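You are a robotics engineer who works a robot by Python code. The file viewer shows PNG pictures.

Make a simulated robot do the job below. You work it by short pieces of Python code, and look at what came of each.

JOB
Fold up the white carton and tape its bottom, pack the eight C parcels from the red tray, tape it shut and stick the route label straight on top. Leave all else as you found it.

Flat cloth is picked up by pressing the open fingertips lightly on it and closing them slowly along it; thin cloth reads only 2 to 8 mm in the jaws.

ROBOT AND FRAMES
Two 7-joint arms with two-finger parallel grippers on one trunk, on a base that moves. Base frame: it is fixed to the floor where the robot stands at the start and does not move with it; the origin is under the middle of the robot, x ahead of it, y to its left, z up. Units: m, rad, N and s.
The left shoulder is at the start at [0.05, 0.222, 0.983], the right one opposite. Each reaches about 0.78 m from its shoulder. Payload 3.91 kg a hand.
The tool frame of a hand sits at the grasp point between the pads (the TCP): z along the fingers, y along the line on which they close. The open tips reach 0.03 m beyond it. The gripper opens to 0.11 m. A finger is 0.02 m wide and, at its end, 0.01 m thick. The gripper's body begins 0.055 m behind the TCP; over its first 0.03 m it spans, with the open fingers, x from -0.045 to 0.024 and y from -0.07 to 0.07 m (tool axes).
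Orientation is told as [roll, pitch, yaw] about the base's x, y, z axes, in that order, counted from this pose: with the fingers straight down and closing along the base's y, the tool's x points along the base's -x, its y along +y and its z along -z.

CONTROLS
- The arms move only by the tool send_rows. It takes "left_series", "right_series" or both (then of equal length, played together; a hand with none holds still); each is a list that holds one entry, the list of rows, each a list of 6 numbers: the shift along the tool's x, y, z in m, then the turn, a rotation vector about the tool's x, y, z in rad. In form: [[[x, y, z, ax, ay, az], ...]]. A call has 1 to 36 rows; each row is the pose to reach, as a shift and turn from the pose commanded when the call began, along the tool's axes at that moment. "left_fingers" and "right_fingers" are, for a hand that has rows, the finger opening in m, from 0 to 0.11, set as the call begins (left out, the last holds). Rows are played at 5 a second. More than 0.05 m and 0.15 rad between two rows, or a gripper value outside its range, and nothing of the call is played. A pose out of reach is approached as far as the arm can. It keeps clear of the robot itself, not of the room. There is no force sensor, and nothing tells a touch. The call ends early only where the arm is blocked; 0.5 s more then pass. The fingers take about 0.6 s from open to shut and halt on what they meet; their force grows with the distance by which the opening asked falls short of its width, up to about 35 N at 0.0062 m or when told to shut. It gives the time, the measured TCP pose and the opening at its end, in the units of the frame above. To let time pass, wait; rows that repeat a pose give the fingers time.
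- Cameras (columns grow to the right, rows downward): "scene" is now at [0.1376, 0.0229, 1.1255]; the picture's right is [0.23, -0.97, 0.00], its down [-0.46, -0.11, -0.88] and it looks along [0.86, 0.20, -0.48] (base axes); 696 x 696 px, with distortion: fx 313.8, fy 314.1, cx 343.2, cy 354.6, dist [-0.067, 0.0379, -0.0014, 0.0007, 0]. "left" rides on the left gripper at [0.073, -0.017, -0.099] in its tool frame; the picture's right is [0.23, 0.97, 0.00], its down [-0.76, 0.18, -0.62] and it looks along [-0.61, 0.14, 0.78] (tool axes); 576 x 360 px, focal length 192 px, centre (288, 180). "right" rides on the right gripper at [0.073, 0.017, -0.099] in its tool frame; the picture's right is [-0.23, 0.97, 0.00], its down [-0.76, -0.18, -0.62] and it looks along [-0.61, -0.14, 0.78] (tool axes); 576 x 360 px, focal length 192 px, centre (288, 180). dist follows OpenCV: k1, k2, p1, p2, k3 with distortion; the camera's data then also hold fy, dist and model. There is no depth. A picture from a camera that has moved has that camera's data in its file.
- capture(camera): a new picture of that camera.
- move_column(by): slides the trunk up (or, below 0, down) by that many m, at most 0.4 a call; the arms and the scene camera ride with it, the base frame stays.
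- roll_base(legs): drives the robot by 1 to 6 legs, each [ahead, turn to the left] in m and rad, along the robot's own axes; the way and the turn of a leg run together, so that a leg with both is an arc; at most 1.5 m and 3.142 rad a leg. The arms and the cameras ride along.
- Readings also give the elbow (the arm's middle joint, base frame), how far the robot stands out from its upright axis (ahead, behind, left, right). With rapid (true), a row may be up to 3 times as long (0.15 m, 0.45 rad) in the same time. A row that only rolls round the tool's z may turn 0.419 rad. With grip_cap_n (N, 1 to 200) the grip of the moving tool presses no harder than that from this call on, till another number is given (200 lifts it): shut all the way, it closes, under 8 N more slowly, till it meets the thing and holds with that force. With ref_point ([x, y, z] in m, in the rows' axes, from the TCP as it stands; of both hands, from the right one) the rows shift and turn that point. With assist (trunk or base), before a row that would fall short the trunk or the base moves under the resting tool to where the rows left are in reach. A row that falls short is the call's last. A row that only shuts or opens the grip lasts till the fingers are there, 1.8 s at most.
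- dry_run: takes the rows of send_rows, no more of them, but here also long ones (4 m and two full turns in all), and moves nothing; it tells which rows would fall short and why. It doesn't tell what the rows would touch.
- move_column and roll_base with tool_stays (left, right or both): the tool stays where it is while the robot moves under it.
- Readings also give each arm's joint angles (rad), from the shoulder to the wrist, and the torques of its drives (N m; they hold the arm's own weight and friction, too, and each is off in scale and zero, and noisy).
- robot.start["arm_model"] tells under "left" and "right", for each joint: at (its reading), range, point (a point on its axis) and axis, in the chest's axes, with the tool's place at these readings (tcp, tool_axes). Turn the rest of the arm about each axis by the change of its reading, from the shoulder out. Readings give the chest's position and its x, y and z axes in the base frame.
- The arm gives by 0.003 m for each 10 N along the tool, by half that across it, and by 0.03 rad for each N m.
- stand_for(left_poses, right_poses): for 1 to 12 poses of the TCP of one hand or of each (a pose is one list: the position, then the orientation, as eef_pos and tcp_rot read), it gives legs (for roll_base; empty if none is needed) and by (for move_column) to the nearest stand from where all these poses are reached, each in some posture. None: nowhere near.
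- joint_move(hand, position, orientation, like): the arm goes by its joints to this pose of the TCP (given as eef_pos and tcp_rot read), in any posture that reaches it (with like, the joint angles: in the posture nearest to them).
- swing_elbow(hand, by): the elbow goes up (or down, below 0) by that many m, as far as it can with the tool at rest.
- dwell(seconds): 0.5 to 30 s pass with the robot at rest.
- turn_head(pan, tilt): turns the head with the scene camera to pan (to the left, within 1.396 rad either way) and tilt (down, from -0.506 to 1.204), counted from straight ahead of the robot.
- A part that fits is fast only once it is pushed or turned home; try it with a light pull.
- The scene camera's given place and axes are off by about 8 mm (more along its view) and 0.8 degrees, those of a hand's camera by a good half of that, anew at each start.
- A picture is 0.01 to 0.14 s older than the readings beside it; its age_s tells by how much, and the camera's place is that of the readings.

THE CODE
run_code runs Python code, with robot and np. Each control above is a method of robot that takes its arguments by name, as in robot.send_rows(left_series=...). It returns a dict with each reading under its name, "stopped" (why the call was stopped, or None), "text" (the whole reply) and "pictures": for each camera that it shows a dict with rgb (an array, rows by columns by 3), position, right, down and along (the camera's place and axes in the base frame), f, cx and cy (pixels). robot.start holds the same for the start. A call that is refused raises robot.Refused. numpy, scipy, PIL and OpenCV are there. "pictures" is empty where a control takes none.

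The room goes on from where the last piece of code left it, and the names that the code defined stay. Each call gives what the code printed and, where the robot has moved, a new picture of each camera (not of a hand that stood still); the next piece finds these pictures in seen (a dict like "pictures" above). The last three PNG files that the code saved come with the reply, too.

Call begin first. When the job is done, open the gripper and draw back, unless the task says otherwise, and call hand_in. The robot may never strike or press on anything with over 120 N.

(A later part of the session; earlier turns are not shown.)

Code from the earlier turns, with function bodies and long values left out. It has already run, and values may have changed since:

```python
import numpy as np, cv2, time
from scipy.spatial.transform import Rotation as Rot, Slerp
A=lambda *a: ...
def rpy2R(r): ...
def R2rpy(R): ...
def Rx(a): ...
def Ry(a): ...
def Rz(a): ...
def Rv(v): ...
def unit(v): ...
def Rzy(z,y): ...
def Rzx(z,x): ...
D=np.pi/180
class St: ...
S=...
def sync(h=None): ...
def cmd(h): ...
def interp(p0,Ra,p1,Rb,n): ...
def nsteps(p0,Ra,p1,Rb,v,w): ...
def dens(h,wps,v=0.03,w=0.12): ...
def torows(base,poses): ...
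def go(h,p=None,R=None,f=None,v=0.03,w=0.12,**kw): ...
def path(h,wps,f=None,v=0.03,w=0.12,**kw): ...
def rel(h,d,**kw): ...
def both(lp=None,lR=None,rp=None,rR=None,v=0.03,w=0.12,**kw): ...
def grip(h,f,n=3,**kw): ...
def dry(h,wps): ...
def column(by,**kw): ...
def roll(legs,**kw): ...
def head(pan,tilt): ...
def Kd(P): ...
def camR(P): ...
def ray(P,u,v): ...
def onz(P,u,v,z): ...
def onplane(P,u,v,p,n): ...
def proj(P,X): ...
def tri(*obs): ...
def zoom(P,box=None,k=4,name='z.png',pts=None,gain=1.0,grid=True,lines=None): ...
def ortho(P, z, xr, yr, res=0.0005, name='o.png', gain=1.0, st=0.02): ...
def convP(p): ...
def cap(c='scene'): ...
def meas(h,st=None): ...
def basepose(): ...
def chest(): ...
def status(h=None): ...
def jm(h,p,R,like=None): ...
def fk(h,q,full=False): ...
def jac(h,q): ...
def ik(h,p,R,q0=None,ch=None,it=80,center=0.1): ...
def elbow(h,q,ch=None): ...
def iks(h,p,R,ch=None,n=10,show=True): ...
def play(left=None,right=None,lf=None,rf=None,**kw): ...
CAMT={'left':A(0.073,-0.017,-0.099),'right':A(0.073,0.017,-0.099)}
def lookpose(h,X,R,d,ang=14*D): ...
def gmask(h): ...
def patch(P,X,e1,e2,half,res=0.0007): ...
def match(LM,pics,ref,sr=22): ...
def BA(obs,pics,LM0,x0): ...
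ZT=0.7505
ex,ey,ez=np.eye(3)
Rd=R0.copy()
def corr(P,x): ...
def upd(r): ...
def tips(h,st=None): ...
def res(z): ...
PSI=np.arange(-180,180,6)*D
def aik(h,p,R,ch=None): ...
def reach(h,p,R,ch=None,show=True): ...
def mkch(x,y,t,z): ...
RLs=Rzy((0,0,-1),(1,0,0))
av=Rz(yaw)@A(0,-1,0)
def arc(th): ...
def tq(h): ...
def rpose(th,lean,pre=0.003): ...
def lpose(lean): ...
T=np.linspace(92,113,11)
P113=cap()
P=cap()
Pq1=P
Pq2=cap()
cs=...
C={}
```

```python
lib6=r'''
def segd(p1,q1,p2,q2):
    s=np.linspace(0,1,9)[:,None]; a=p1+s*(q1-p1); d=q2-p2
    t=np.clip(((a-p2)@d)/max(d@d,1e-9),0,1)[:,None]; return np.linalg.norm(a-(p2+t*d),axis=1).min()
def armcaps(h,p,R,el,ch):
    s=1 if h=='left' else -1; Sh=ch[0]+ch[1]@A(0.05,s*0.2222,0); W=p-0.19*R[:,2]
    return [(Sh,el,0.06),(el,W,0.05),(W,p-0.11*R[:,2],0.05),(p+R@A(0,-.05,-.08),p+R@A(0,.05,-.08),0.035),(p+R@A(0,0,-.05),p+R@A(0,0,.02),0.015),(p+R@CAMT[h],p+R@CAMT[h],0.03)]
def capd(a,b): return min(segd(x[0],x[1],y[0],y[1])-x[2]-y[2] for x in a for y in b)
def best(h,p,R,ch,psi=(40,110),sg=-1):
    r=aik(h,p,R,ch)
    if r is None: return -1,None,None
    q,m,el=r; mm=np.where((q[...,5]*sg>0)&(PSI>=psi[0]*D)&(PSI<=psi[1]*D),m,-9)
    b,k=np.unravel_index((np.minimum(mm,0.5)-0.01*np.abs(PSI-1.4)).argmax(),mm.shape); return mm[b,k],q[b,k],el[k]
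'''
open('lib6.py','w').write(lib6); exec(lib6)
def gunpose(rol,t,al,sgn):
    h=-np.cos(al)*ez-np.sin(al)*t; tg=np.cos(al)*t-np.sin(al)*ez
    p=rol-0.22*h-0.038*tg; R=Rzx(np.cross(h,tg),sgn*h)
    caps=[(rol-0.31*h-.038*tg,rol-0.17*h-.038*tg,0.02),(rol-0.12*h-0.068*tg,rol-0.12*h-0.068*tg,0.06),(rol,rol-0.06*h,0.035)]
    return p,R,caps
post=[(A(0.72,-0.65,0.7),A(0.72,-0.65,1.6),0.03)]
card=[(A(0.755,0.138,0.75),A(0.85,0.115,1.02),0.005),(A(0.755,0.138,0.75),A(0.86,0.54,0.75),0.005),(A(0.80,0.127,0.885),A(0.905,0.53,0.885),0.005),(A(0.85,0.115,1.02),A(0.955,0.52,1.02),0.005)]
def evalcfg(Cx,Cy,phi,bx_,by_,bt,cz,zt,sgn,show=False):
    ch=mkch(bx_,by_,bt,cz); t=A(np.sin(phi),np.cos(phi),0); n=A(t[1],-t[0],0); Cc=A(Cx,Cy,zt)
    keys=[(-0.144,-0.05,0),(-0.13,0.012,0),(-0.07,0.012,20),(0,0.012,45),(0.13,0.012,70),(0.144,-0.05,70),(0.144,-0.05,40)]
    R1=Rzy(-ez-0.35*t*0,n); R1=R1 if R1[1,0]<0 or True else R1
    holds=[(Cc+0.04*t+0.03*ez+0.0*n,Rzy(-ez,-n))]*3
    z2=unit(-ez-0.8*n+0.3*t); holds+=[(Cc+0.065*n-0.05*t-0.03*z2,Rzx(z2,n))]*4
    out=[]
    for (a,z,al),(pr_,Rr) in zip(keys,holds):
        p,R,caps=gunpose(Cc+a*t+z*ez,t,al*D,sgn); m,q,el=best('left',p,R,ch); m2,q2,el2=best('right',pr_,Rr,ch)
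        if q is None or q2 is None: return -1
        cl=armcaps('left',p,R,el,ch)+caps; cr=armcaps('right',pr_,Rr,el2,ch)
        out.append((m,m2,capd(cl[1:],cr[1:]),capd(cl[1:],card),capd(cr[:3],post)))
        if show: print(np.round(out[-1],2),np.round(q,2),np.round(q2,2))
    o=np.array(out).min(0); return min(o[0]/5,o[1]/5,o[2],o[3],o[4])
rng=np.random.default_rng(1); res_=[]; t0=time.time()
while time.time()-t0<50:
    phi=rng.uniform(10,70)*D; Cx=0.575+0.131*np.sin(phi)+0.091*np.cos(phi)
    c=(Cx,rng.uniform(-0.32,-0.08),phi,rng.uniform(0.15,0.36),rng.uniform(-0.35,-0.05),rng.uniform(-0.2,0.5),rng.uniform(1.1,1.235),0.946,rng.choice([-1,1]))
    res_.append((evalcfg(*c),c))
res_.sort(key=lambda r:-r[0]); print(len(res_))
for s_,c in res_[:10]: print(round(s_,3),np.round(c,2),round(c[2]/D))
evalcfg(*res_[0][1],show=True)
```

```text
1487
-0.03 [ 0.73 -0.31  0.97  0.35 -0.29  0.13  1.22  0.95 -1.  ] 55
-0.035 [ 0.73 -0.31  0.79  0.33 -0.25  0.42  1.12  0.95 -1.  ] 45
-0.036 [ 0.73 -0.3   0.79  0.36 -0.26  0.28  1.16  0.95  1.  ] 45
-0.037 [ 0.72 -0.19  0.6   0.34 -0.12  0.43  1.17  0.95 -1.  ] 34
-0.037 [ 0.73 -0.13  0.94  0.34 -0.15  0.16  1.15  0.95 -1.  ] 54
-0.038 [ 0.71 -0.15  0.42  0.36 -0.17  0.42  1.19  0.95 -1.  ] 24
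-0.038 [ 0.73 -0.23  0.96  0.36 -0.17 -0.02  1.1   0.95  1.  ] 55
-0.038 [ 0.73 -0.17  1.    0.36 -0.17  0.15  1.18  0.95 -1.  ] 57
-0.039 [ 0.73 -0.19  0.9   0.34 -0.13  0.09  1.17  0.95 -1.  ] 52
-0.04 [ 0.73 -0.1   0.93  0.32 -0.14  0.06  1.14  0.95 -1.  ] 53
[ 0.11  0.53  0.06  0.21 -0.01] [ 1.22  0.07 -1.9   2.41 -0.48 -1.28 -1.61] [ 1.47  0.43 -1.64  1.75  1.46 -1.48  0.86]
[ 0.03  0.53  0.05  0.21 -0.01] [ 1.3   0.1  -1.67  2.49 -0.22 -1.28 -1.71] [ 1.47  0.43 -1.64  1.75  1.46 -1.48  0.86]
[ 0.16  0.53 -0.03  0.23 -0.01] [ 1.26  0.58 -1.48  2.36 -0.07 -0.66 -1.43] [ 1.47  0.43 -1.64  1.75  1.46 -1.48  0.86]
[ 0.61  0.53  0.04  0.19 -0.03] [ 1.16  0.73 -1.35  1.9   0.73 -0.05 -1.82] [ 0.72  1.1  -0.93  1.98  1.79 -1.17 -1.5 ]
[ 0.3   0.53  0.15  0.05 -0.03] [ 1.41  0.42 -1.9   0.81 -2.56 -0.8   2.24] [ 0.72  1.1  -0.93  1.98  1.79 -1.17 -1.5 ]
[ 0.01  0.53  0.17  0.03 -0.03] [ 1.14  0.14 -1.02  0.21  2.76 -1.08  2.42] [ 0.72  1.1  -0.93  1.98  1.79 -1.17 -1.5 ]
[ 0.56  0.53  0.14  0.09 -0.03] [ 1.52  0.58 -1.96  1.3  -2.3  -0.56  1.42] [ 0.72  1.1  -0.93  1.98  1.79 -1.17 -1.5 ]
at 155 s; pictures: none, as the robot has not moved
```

```python
bx=unit((0.9992,0.04,0)); by=np.cross(ez,bx)
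dfl=unit(np.sin(9.8*D)*by+np.cos(9.8*D)*ez)
Rg=Rzx(bx,-dfl)
gl=A(0.530,-0.0185,0.843); gr=A(0.5405,-0.2795,0.844)
def bothpath(wl,wr,v=0.03,w=0.12,**kw):
    a=cmd('left'); b=cmd('right'); L=[];Rr=[]
    for x,y in zip(wl,wr):
        x=(a[0] if x[0] is None else np.array(x[0],float),a[1] if x[1] is None else x[1]); y=(b[0] if y[0] is None else np.array(y[0],float),b[1] if y[1] is None else y[1])
        n=max(nsteps(*a,*x,v,w),nsteps(*b,*y,v,w)); L+=interp(*a,*x,n); Rr+=interp(*b,*y,n); a,b=x,y
    return play(left=L,right=Rr,**kw)
def dry2(wl,wr):
    r=robot.dry_run(left_series=[torows(S.cmd['left'],[(np.array(p,float),R) for p,R in wl])],right_series=[torows(S.cmd['right'],[(np.array(p,float),R) for p,R in wr])]); print(r['text']); return 'every row' in r['text']
wl=[((0.45,0.03,0.87),Ry(-45*D)@Rd),(gl-bx*0.05,Rg)]; wr=[((0.46,-0.34,0.87),Ry(-45*D)@Rd),(gr-bx*0.05,Rg)]
def standposes(beta,lift=0.015):
    k=beta/(np.pi/2); Rb=Rv(by*beta); mid=(gl+gr)/2+bx*0.02
    m=A(mid[0]+(0.68-mid[0])*k**2,mid[1],max(mid[2],ZT+lift*min(1,k*10)+0.262*np.sin(beta)+0.092*np.cos(beta)))
    return [(m+Rb@((g-(gl+gr)/2)),Rb@Rg) for g in (gl,gr)]
sp=[standposes(b*D) for b in (0,15,30,45,60,75,90)]
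dry2(wl+[s_[0] for s_ in sp],wr+[s_[1] for s_ in sp])
for s_ in sp[::2]: print(s_[0][0]); reach('left',*s_[0])
```

```text
left hand would fall short: row 1, 2, 3 (row 1: joint 4 at its end (1 is at the shoulder); short by 0.092 m and 0.559 rad; another posture of the arm reaches the last pose; with assist the robot looks for a place from which the rows are in reach)
right hand would fall short: row 1 (row 1: joint 4 at its end (1 is at the shoulder); short by 0.078 m and 0.454 rad; another posture of the arm reaches the last pose; with assist the robot looks for a place from which the rows are in reach)
[ 0.55   -0.0177  0.843 ]
   left [ 0.31  0.7  -1.19  1.86 -1.12 -1.15  1.99] m 0.65 psi 59 ok (-29, 126, 162) elb [0.22 0.22 0.92]
   left [ 0.31  0.7  -1.19  1.86  2.02  1.15 -1.15] m 0.65 psi 59 ok (-29, 126, 162) elb [0.22 0.22 0.92]
[ 0.5636 -0.0177  0.9758]
   left [ 0.69  0.76 -0.94  2.3   0.09 -1.52  1.31] m 0.21 psi 59 ok (-18, 132, 156) elb [0.3  0.23 0.98]
   left [ 2.05  0.61 -2.44  2.3  -2.79  1.26 -0.78] m 0.08 psi 126 ok (108, 132, 30) elb [0.37 0.2  1.25]
[ 0.605  -0.0177  1.0382]
   left [ 1.8   0.76 -1.68  1.89  1.26 -1.36  1.38] m 0.62 psi 96 ok (48, 138, 96) elb [0.37 0.23 1.2 ]
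   left [ 1.8   0.76 -1.68  1.89 -1.88  1.36 -1.76] m 0.62 psi 96 ok (48, 138, 96) elb [0.37 0.23 1.2 ]
[ 0.6743 -0.0177  1.0275]
   left [ 1.89  0.33 -2.    0.96  2.   -1.49  0.76] m 0.52 psi 114 ok (54, 144, 96) elb [0.42 0.12 1.23]
   left [ 1.89  0.33 -2.    0.96 -1.14  1.49 -2.38] m 0.52 psi 114 ok (54, 144, 96) elb [0.42 0.12 1.23]
at 155 s; pictures: scene
```

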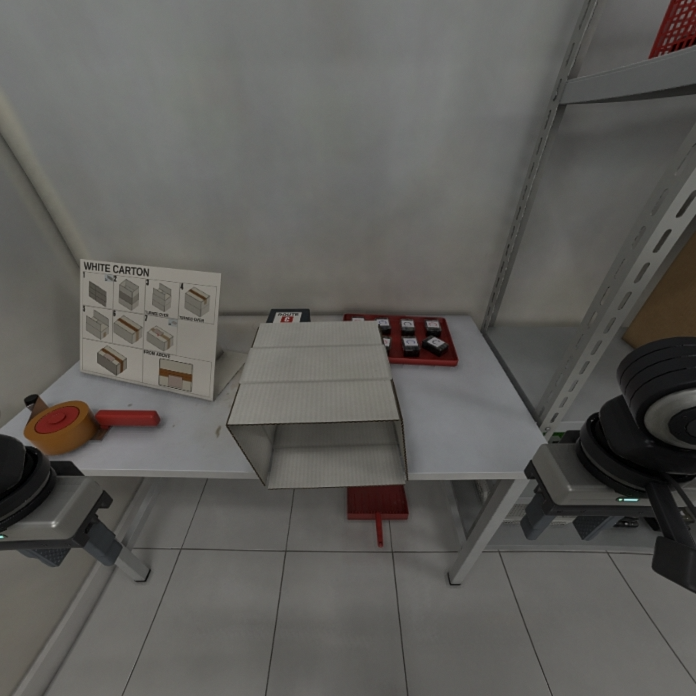

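```python
column(0.04); sync()
wl=[((0.45,0.08,0.84),Rd),((0.46,0.03,0.78),Ry(-45*D)@Rd),(gl-bx*0.05,Rg)]; wr=[((0.45,-0.40,0.84),Rd),((0.47,-0.34,0.78),Ry(-45*D)@Rd),(gr-bx*0.05,Rg)]
ok=dry2(wl+[s_[0] for s_ in sp],wr+[s_[1] for s_ in sp])
if ok:
    bothpath(wl,wr,v=0.035,lf=0.05,rf=0.05); status()
```

```text
every row is in reach
left p [ 0.4808 -0.0221  0.8419] z [1.   0.04 0.  ] y [-0.04  0.98 -0.17] w 0.0499 err mm [ 0.8 -1.6 -1.1] deg [-0.  -0.2  0. ] 
   q [0.372, 0.726, -1.534, 1.847, -1.21, -1.414, 2.15] elb [0.229 0.221 0.971] tq [5.9, 1.57, 3.85, 4.13, -0.66, -0.29, 0.02]
right p [ 0.4909 -0.281   0.8448] z [ 1.    0.04 -0.  ] y [-0.04  0.98 -0.17] w 0.0505 err mm [0.4 0.5 0.8] deg [ 0.1  0.1 -0.1] 
   q [0.703, 0.538, -1.92, 1.794, -0.997, -1.611, 1.843] elb [ 0.312 -0.543  0.985] tq [10.66, 1.23, 2.12, 2.67, -0.97, -0.33, 0.05]
t 160.8 base [ 0.0947 -0.1828  0.005 ] chest z 1.1906
at 161 s; pictures: scene, right, left
```

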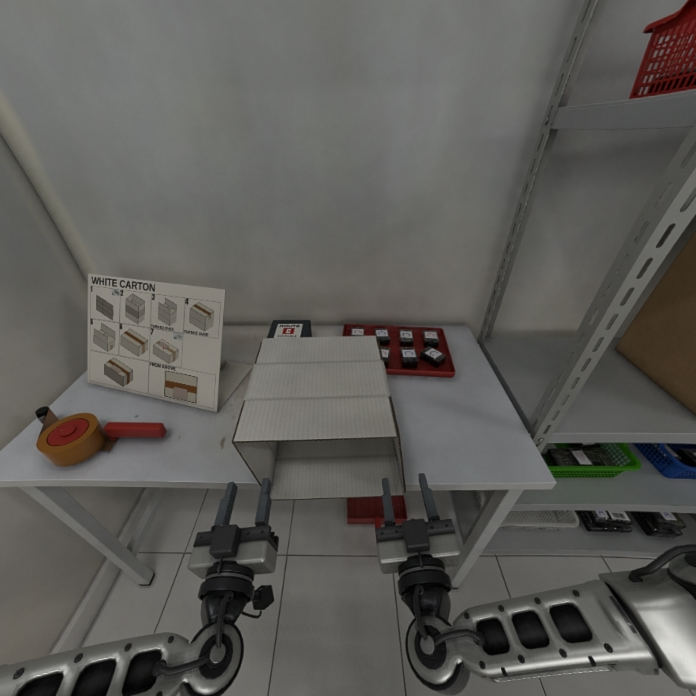

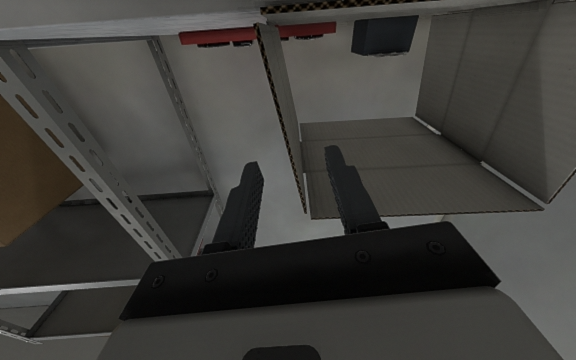

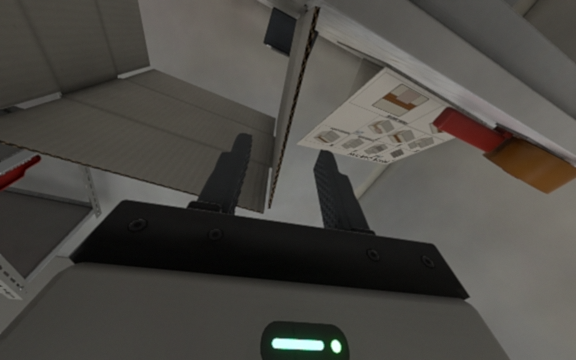

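```python
s0=standposes(0)
bothpath([s0[0]],[s0[1]],v=0.015)
play(left=[cmd('left')]*5,right=[cmd('right')]*5,lf=0.0,rf=0.0); status()
sp=[standposes(b*D) for b in np.arange(1,31,2.0)]
play(left=[s_[0] for s_ in sp],right=[s_[1] for s_ in sp]); status()
```

```text
left p [ 0.5499 -0.0175  0.8422] z [1.   0.04 0.  ] y [-0.04  0.98 -0.17] w 0.0025 err mm [-0.1  0.2 -0.8] deg [ 0.  -0.2  0.1] 
   q [0.487, 0.674, -1.477, 1.7, -1.107, -1.279, 2.187] elb [0.26  0.208 0.974] tq [7.6, 0.27, 4.26, 4.53, -1.02, -0.1, 0.04]
right p [ 0.5616 -0.2802  0.846 ] z [ 1.    0.04 -0.  ] y [-0.04  0.98 -0.17] w 0.0027 err mm [ 1.1 -1.5  2. ] deg [ 0.   0.1 -0.1] 
   q [0.785, 0.496, -1.845, 1.628, -0.902, -1.443, 1.902] elb [ 0.332 -0.529  0.994] tq [11.72, -1.4, 2.3, 2.5, -1.04, 0.14, 0.06]
t 163.8 base [ 0.0947 -0.1828  0.005 ] chest z 1.1906
left p [ 0.5631 -0.0167  0.9715] z [ 0.87  0.04 -0.48] y [-0.13  0.98 -0.15] w 0.0025 err mm [ 0.4  1.  -1.1] deg [ 0.2 -0.1  0.4] 
   q [0.791, 0.827, -1.22, 2.244, -0.021, -1.424, 1.529] elb [0.301 0.248 1.042] tq [9.5, 0.03, 5.6, 3.37, -0.69, 0.76, 0.02]
right p [ 0.5757 -0.279   0.9738] z [ 0.87  0.03 -0.49] y [-0.12  0.98 -0.15] w 0.0027 err mm [ 2.1 -0.3  0.4] deg [-0.3  0.1 -0.2] 
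   q [1.121, 0.656, -1.557, 2.14, 0.066, -1.454, 1.363] elb [ 0.368 -0.568  1.08 ] tq [15.1, -1.54, 3.87, 2.14, -1.12, 0.82, -0.04]
t 167.4 base [ 0.0947 -0.1828  0.005 ] chest z 1.1894
at 167 s; pictures: scene, right, left
```

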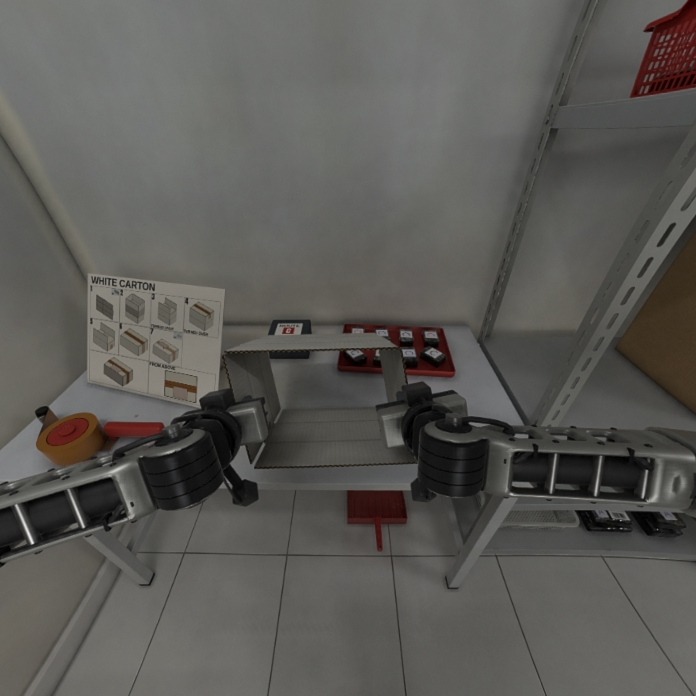

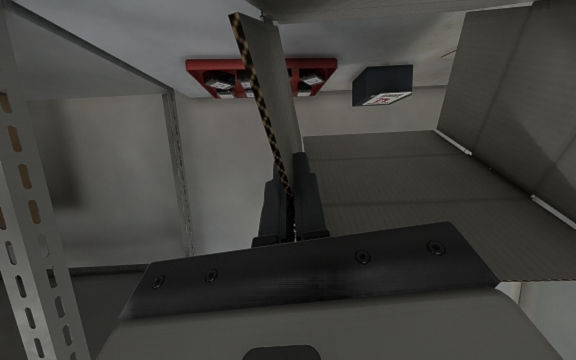

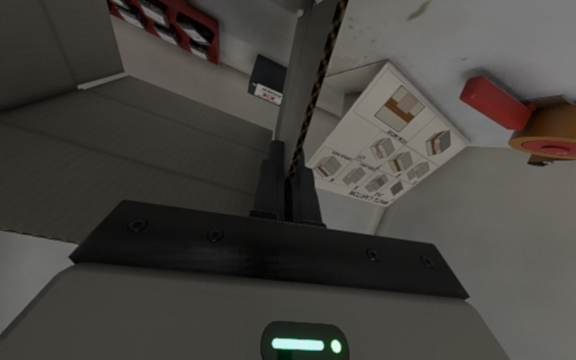

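```python
sp=[standposes(b*D) for b in np.arange(33,90.1,3.0)]
play(left=[s_[0] for s_ in sp],right=[s_[1] for s_ in sp]); status()
Cc=(cmd('left')[0]+cmd('right')[0])/2
def minorposes(C,yaw_,sk):
    a=Rz(yaw_)@ey; R=Rz(yaw_+sk)@Rd
    return (C+a*0.1305,R),(C-a*0.1305,R)
print(minorposes(Cc,2.3*D,9.8*D)[0],cmd('left'))
```

```text
left p [ 0.6747 -0.0175  1.0279] z [ 0.    0.01 -1.  ] y [-0.21  0.98  0.01] w 0.0025 err mm [0.4 0.2 0.4] deg [ 0.4 -0.1 -0. ] 
   q [1.365, 0.304, -1.011, 0.988, 1.11, -1.862, 0.768] elb [0.43  0.115 1.144] tq [15.57, -1.82, 5.76, 3.39, 0.94, 0.54, 0.01]
right p [ 0.6864 -0.2799  1.0273] z [ 0.   -0.01 -1.  ] y [-0.21  0.98 -0.  ] w 0.0028 err mm [ 0.7 -1.2 -0.2] deg [-0.3 -0.  -0.1] 
   q [1.504, 0.138, -1.272, 0.777, 1.311, -1.726, 0.398] elb [ 0.44  -0.427  1.18 ] tq [23.0, -2.47, 3.04, 1.35, 0.7, 0.54, -0.01]
t 172.0 base [ 0.0947 -0.1828  0.005 ] chest z 1.1928
(array([ 0.6748, -0.0178,  1.0275]), array([[-0.9778, -0.2096,  0.    ],
       [-0.2096,  0.9778,  0.    ],
       [ 0.    ,  0.    , -1.    ]])) (array([ 0.6743, -0.0177,  1.0275]), array([[-0.9778, -0.2095,  0.    ],
       [-0.2095,  0.9778,  0.    ],
       [-0.    , -0.    , -1.    ]]))
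at 172 s; pictures: scene, right, left
```

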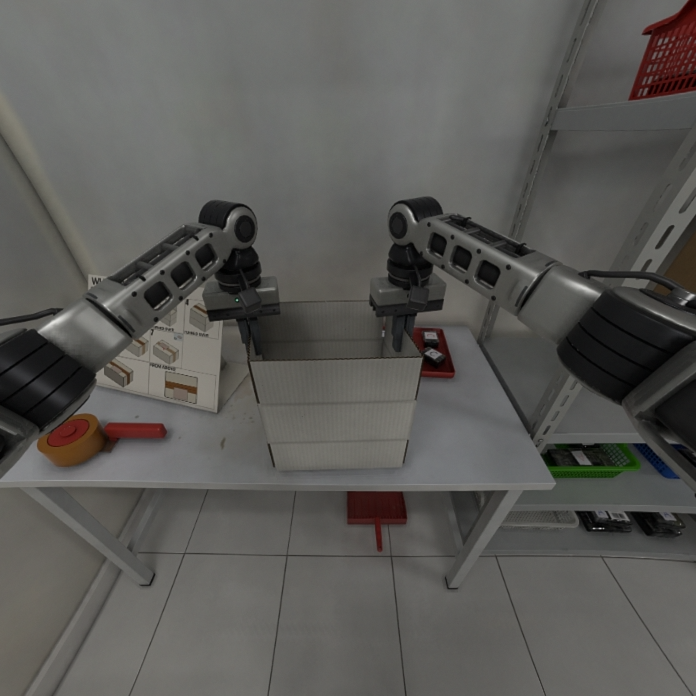

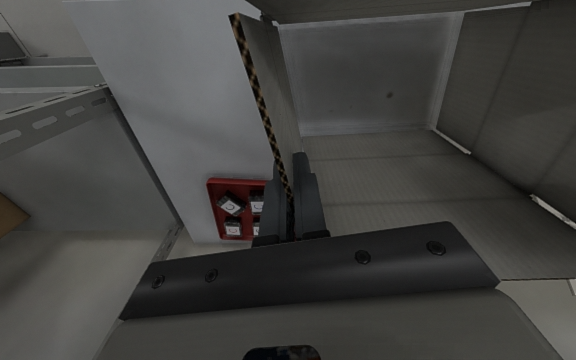

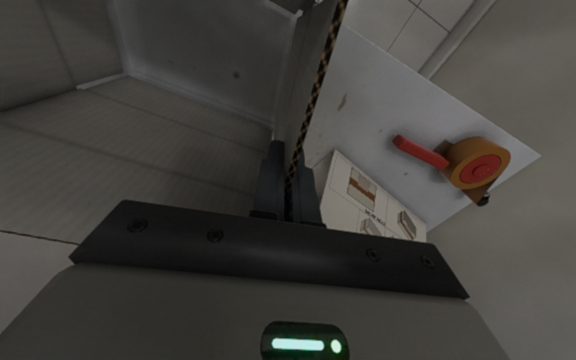

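```python
Cc=A(0.675,-0.15,1.0275)
for sk in (4,0,-6,-12,-18):
    a,b=minorposes(Cc,0,sk*D); bothpath([a],[b],w=0.05,v=0.01); print(sk,tq('left')[6],tq('right')[6],S.last['left_width'],np.round(Rot.from_matrix(meas('left')[1]@cmd('left')[1].T).as_rotvec()/D,2))
Psk=cap(); robot.dwell(seconds=2)
a,b=minorposes(Cc,0,0); bothpath([a],[b],w=0.05)
a,b=minorposes(Cc-ez*0.015,0,0); bothpath([a],[b],v=0.004); status()
play(left=[cmd('left')]*4,right=[cmd('right')]*4,lf=0.04,rf=0.04)
P=cap(); zoom(P,(200,270,470,490),5,'a.png',gain=1.5)
ortho(P,1.034,(0.55,0.80),(-0.33,0.03),res=0.0004,name='b.png',gain=1.5)
```

```text
4 0.09 0.02 0.0025 [0.46 0.03 0.13]
0 0.02 0.06 0.0025 [0.23 0.   0.06]
-6 0.01 0.0 0.0025 [ 0.34 -0.04 -0.07]
-12 -0.02 -0.03 0.0025 [ 0.31 -0.18  0.03]
-18 -0.07 0.09 0.0025 [ 0.35 -0.23  0.12]
left p [ 0.6762 -0.0198  1.0123] z [ 0.    0.01 -1.  ] y [0.   1.   0.01] w 0.0025 err mm [ 1.2 -0.3 -0.2] deg [ 0.4 -0.1 -0.3] 
   q [1.36, 0.309, -1.052, 0.977, 1.134, -1.82, 0.553] elb [0.428 0.113 1.138] tq [16.02, -2.1, 5.66, 3.29, 0.86, 0.55, 0.01]
right p [ 0.6767 -0.2822  1.0132] z [-0. -0. -1.] y [ 0.  1. -0.] w 0.0028 err mm [ 1.7 -1.7  0.7] deg [-0.3  0.1 -0.1] 
   q [1.454, 0.182, -1.246, 0.88, 1.283, -1.733, 0.661] elb [ 0.439 -0.441  1.162] tq [21.97, -2.58, 3.33, 1.79, 0.67, 0.83, 0.07]
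t 181.9 base [ 0.0947 -0.1828  0.005 ] chest z 1.1918
at 183 s; pictures: scene, right, left, a.png, b.png
```

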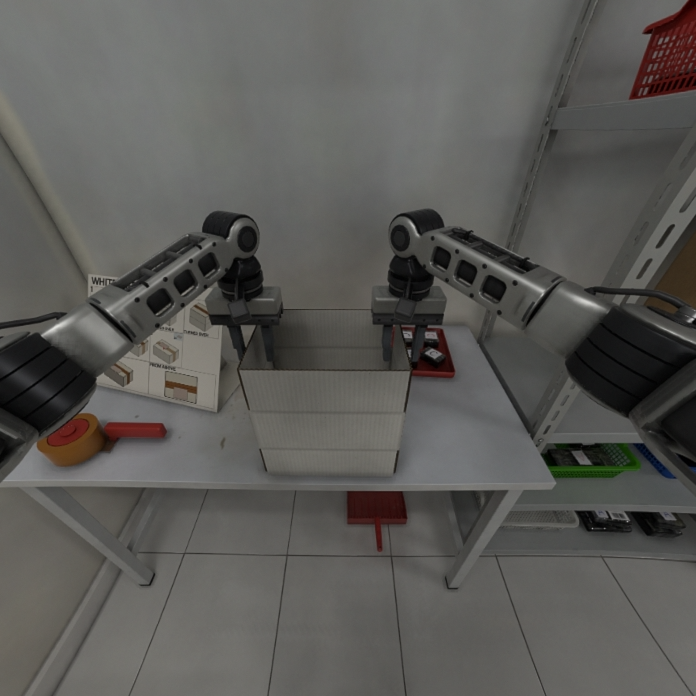

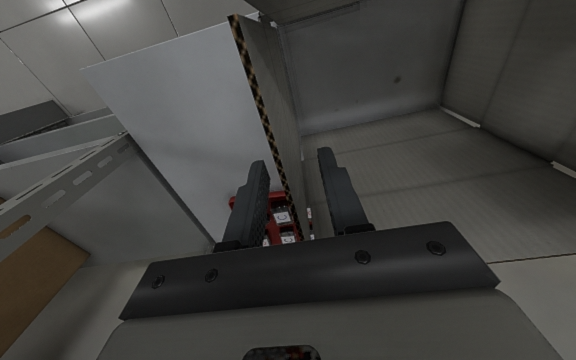

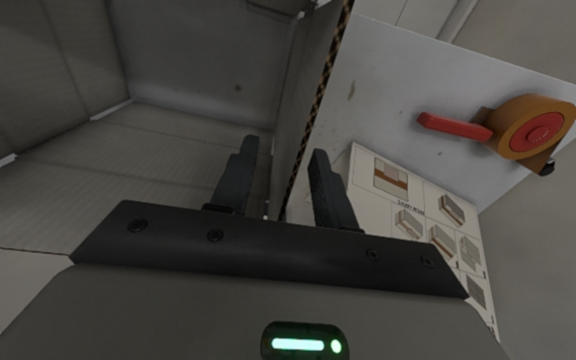

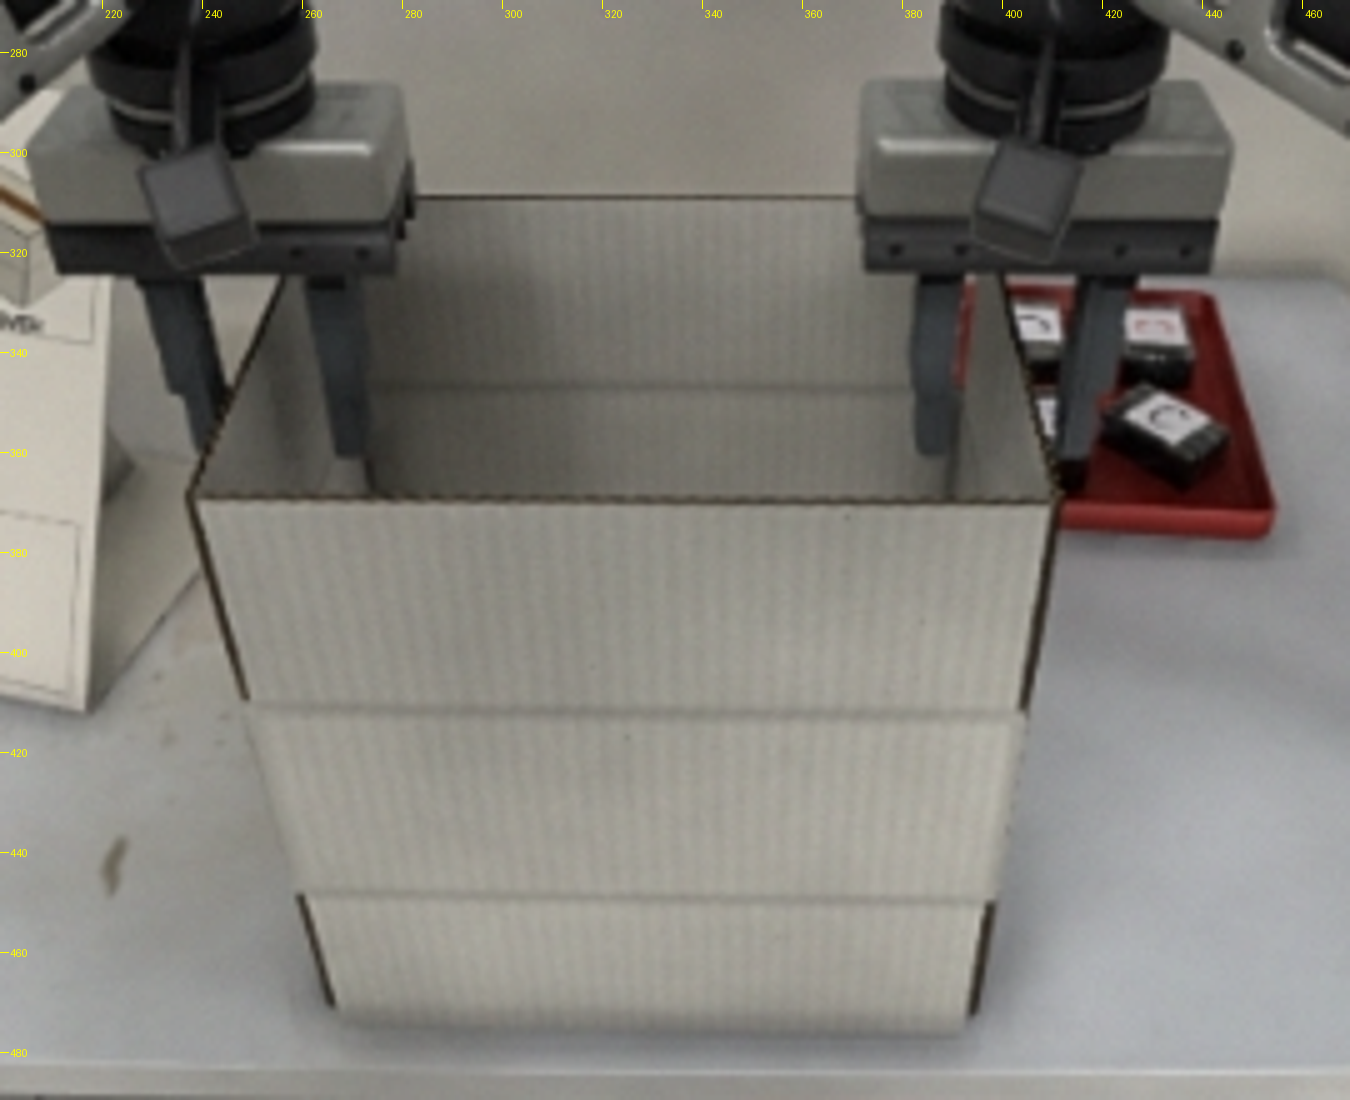

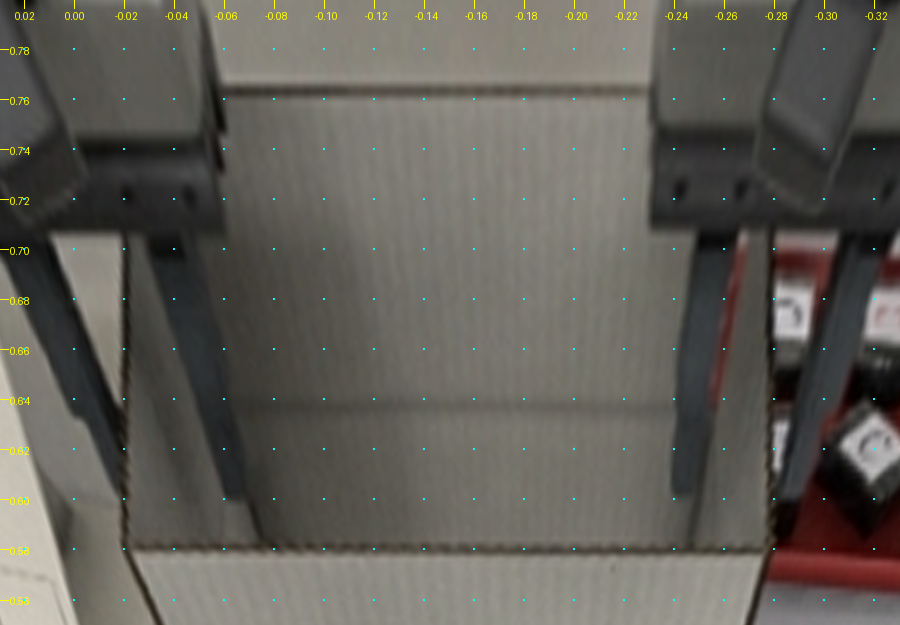

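```python
both(lp=cmd('left')[0]+ez*0.07,rp=cmd('right')[0]+ez*0.07,v=0.02)
class Box: pass
B=Box(); B.c=A(0.673,-0.150,0.944); B.t=ey.copy()
def minorpush(s,gam,lean=25*D,r=0.06,off=0.0,dn=0.02):
    # s=+1: the end at +t ; contact by the fingertip's inner corner
    t=B.t*s; n=np.cross(-ez,B.t)
    d=np.cos(gam)*ez-np.sin(gam)*t; nn=np.cos(gam)*t+np.sin(gam)*ez
    c=B.c+t*0.1295+n*dn+d*r+nn*(0.0015+off)
    z=-np.cos(lean)*ez-np.sin(lean)*t; R=Rzy(z,B.t)
    return c-R@A(0,-s*0.009,0.0285),R
a=minorpush(1,0,off=0.015); b=minorpush(-1,0,off=0.015)
bothpath([(a[0]+A(-0.11,0.01,0.04),a[1])],[(b[0]+A(-0.11,-0.01,0.04),b[1])],v=0.03,lf=0.0,rf=0.0)
roll([[0.11,-0.005]]); head(0,0.72)
bothpath([a],[b],v=0.015); status()
P=cap(); ortho(P,1.035,(0.55,0.80),(-0.33,0.03),res=0.0004,name='b.png',gain=1.5)
dry2([minorpush(1,g*D) for g in (0,45,90,115)],[minorpush(-1,g*D) for g in (0,45,90,115)])
```

```text
left p [0.6938 0.0161 1.0252] z [-0.   -0.42 -0.91] y [ 0.    0.91 -0.42] w 0.0001 err mm [ 0.8 -0.1 -0.8] deg [ 0.1 -0.  -0.2] 
   q [1.127, 0.791, -0.897, 1.566, 1.595, -1.635, 0.684] elb [0.458 0.239 1.107] tq [12.25, 1.63, 6.4, 1.72, 0.5, 0.22, 0.08]
right p [ 0.6924 -0.317   1.0269] z [-0.    0.42 -0.91] y [-0.    0.91  0.42] w 0.0003 err mm [-0.6 -0.8  0.9] deg [-0.   0.2  0.1] 
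   q [1.199, 0.667, -1.009, 1.58, 1.576, -1.571, 0.829] elb [ 0.486 -0.577  1.114] tq [16.98, 1.74, 4.02, 1.31, 0.3, 0.46, 0.13]
t 190.0 base [ 0.2031 -0.1809 -0.004 ] chest z 1.1929
every row is in reach
at 190 s; pictures: scene, right, left, b.png
```

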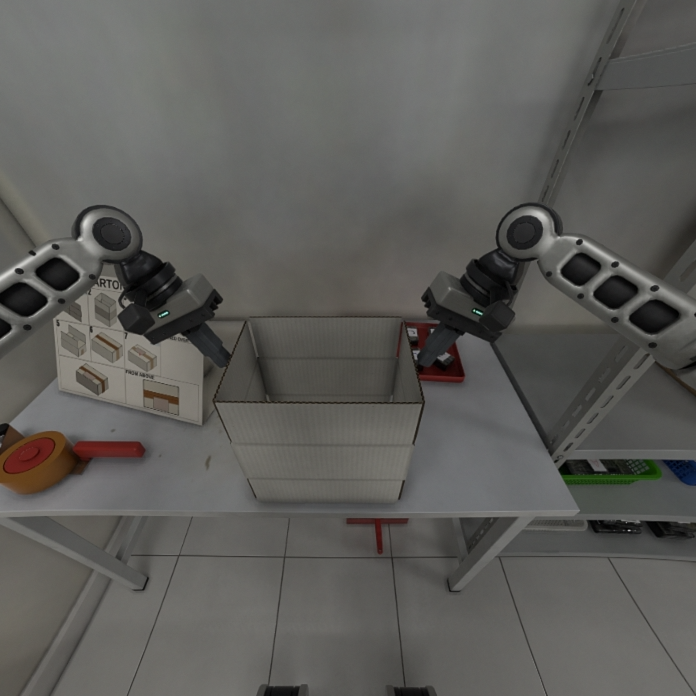

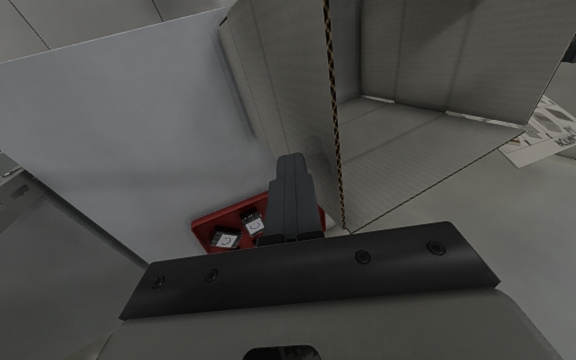

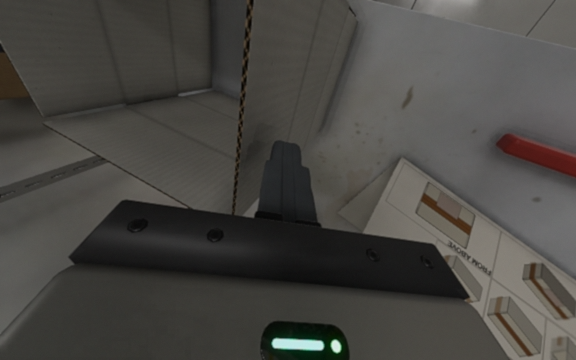

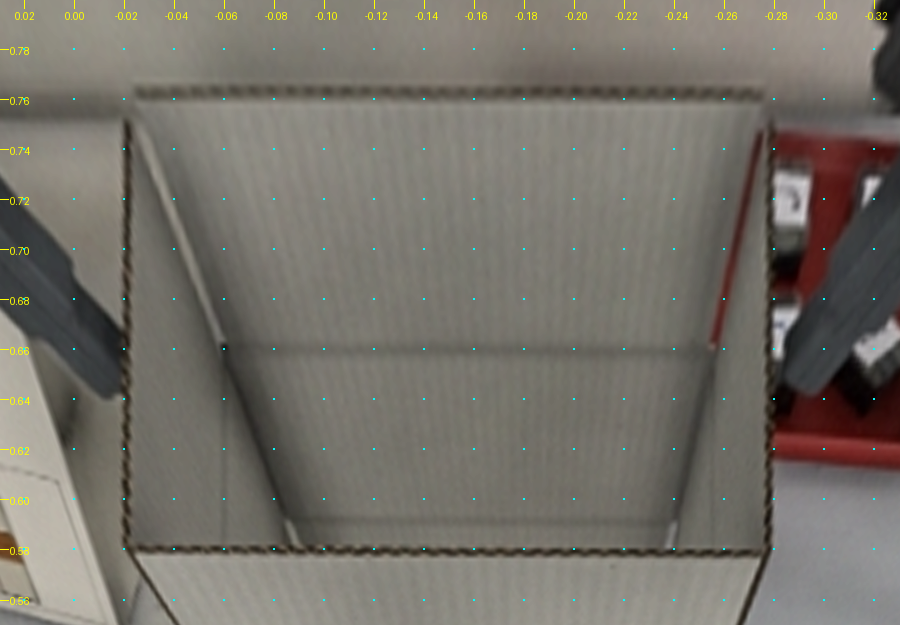

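```python
B.c=A(0.672,-0.150,0.944)
bothpath([minorpush(1,0)],[minorpush(-1,0)],v=0.005)
G=np.arange(4,61,4.0)
play(left=[minorpush(1,g*D) for g in G],right=[minorpush(-1,g*D) for g in G]); status()
P=cap(); zoom(P,(190,290,450,520),4.5,'a.png',gain=1.5)
```

```text
left p [ 0.6908 -0.0512  0.9998] z [ 0.   -0.42 -0.91] y [ 0.    0.91 -0.42] w 0.0001 err mm [-1.2  0.4  2.5] deg [ 0.1 -0.1 -0.2] 
   q [1.1, 0.658, -0.953, 1.593, 1.503, -1.564, 0.806] elb [0.48  0.206 1.093] tq [10.28, -0.3, 5.07, 1.78, 0.44, 0.38, 0.04]
right p [ 0.6903 -0.2485  0.9994] z [-0.    0.42 -0.91] y [0.   0.91 0.42] w 0.0003 err mm [-1.7 -0.   2.1] deg [ 0.   0.1 -0.1] 
   q [1.176, 0.511, -1.068, 1.553, 1.477, -1.503, 0.93] elb [ 0.504 -0.538  1.1  ] tq [16.28, -1.4, 3.28, 1.56, 0.45, 0.9, 0.04]
t 194.5 base [ 0.2031 -0.1809 -0.004 ] chest z 1.1929
at 194 s; pictures: scene, right, left, a.png
```

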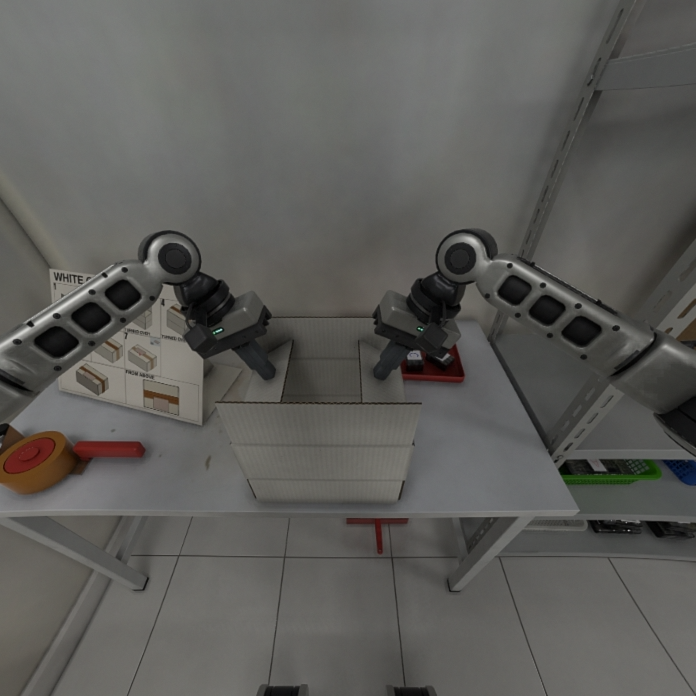

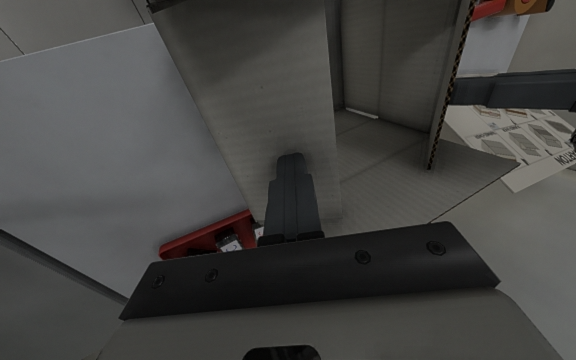

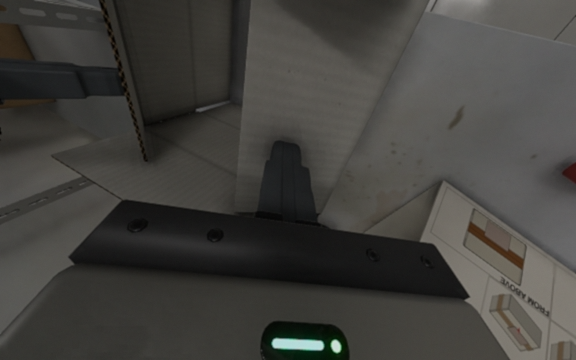

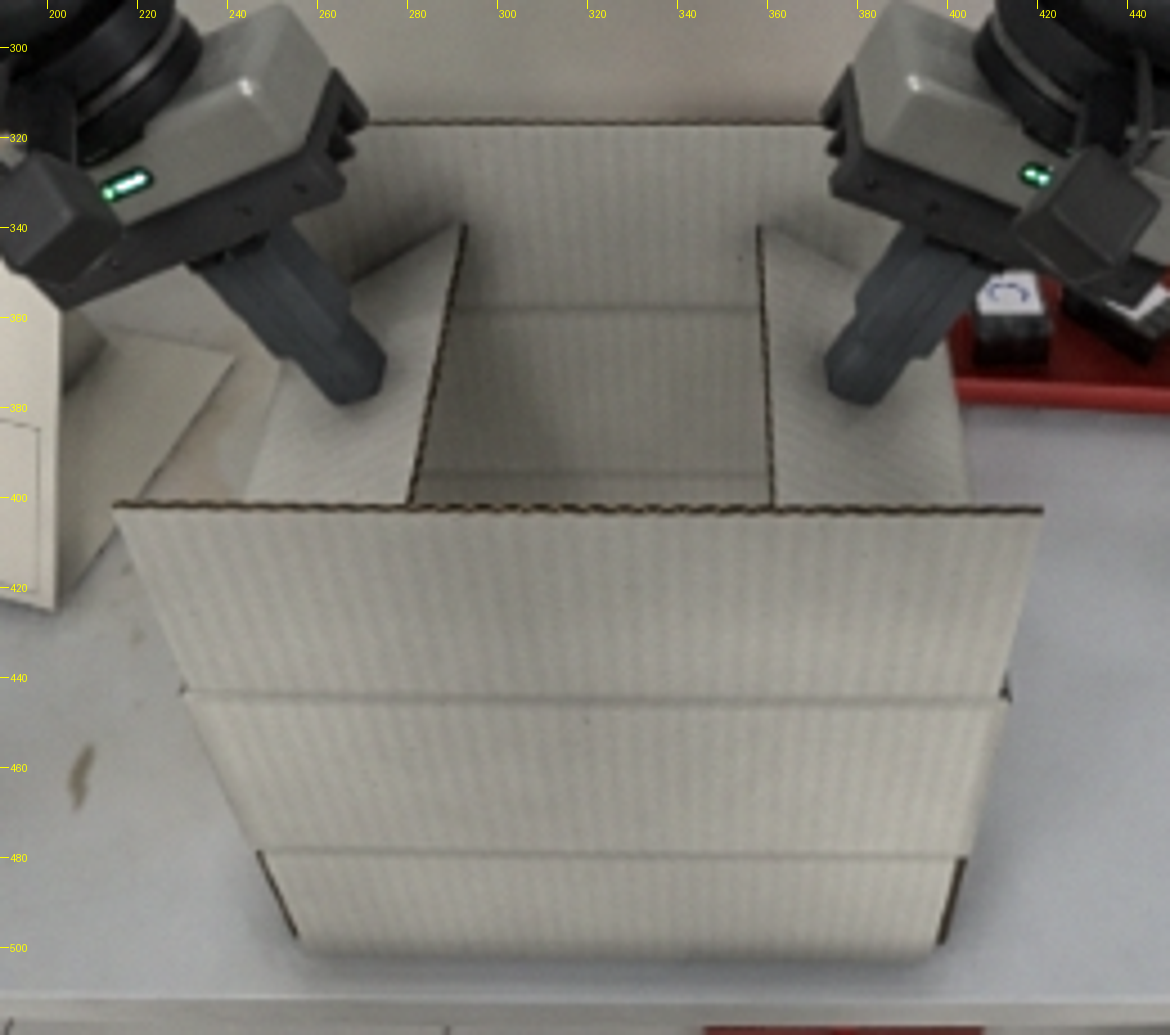

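```python
G=np.arange(64,109,4.0)
play(left=[minorpush(1,g*D) for g in G],right=[minorpush(-1,g*D) for g in G]); status()
Pm=cap(); Pml=cap('left'); robot.dwell(seconds=2)
G=np.arange(102,50,-6.0)
play(left=[minorpush(1,g*D) for g in G],right=[minorpush(-1,g*D) for g in G])
both(lp=cmd('left')[0]+A(0,0.03,0.03),rp=cmd('right')[0]+A(0,-0.03,0.03),v=0.02)
P=cap(); Pl=cap('left'); Pr=cap('right'); zoom(P,(190,290,450,520),4.5,'a.png',gain=1.5); zoom(Pm,(190,290,450,520),3.5,'b.png',gain=1.5)
```

```text
left p [ 0.6919 -0.0596  0.9524] z [-0.   -0.42 -0.91] y [ 0.01  0.91 -0.42] w 0.0001 err mm [-0.1 -1.8  3.5] deg [-0.1 -0.2 -0.4] 
   q [1.019, 0.637, -0.984, 1.566, 1.44, -1.478, 0.764] elb [0.473 0.202 1.072] tq [9.93, 1.04, 4.36, 1.81, 0.19, 0.11, 0.1]
right p [ 0.6917 -0.2424  0.9527] z [ 0.    0.43 -0.9 ] y [-0.    0.9   0.43] w 0.0003 err mm [-0.3 -0.3  3.8] deg [ 0.3 -0.1  0.1] 
   q [1.094, 0.494, -1.1, 1.522, 1.415, -1.417, 0.887] elb [ 0.496 -0.532  1.08 ] tq [14.8, 1.47, 2.55, 1.05, -0.08, -0.12, 0.09]
t 197.4 base [ 0.2032 -0.1808 -0.004 ] chest z 1.1933
at 203 s; pictures: scene, right, left, a.png, b.png
```

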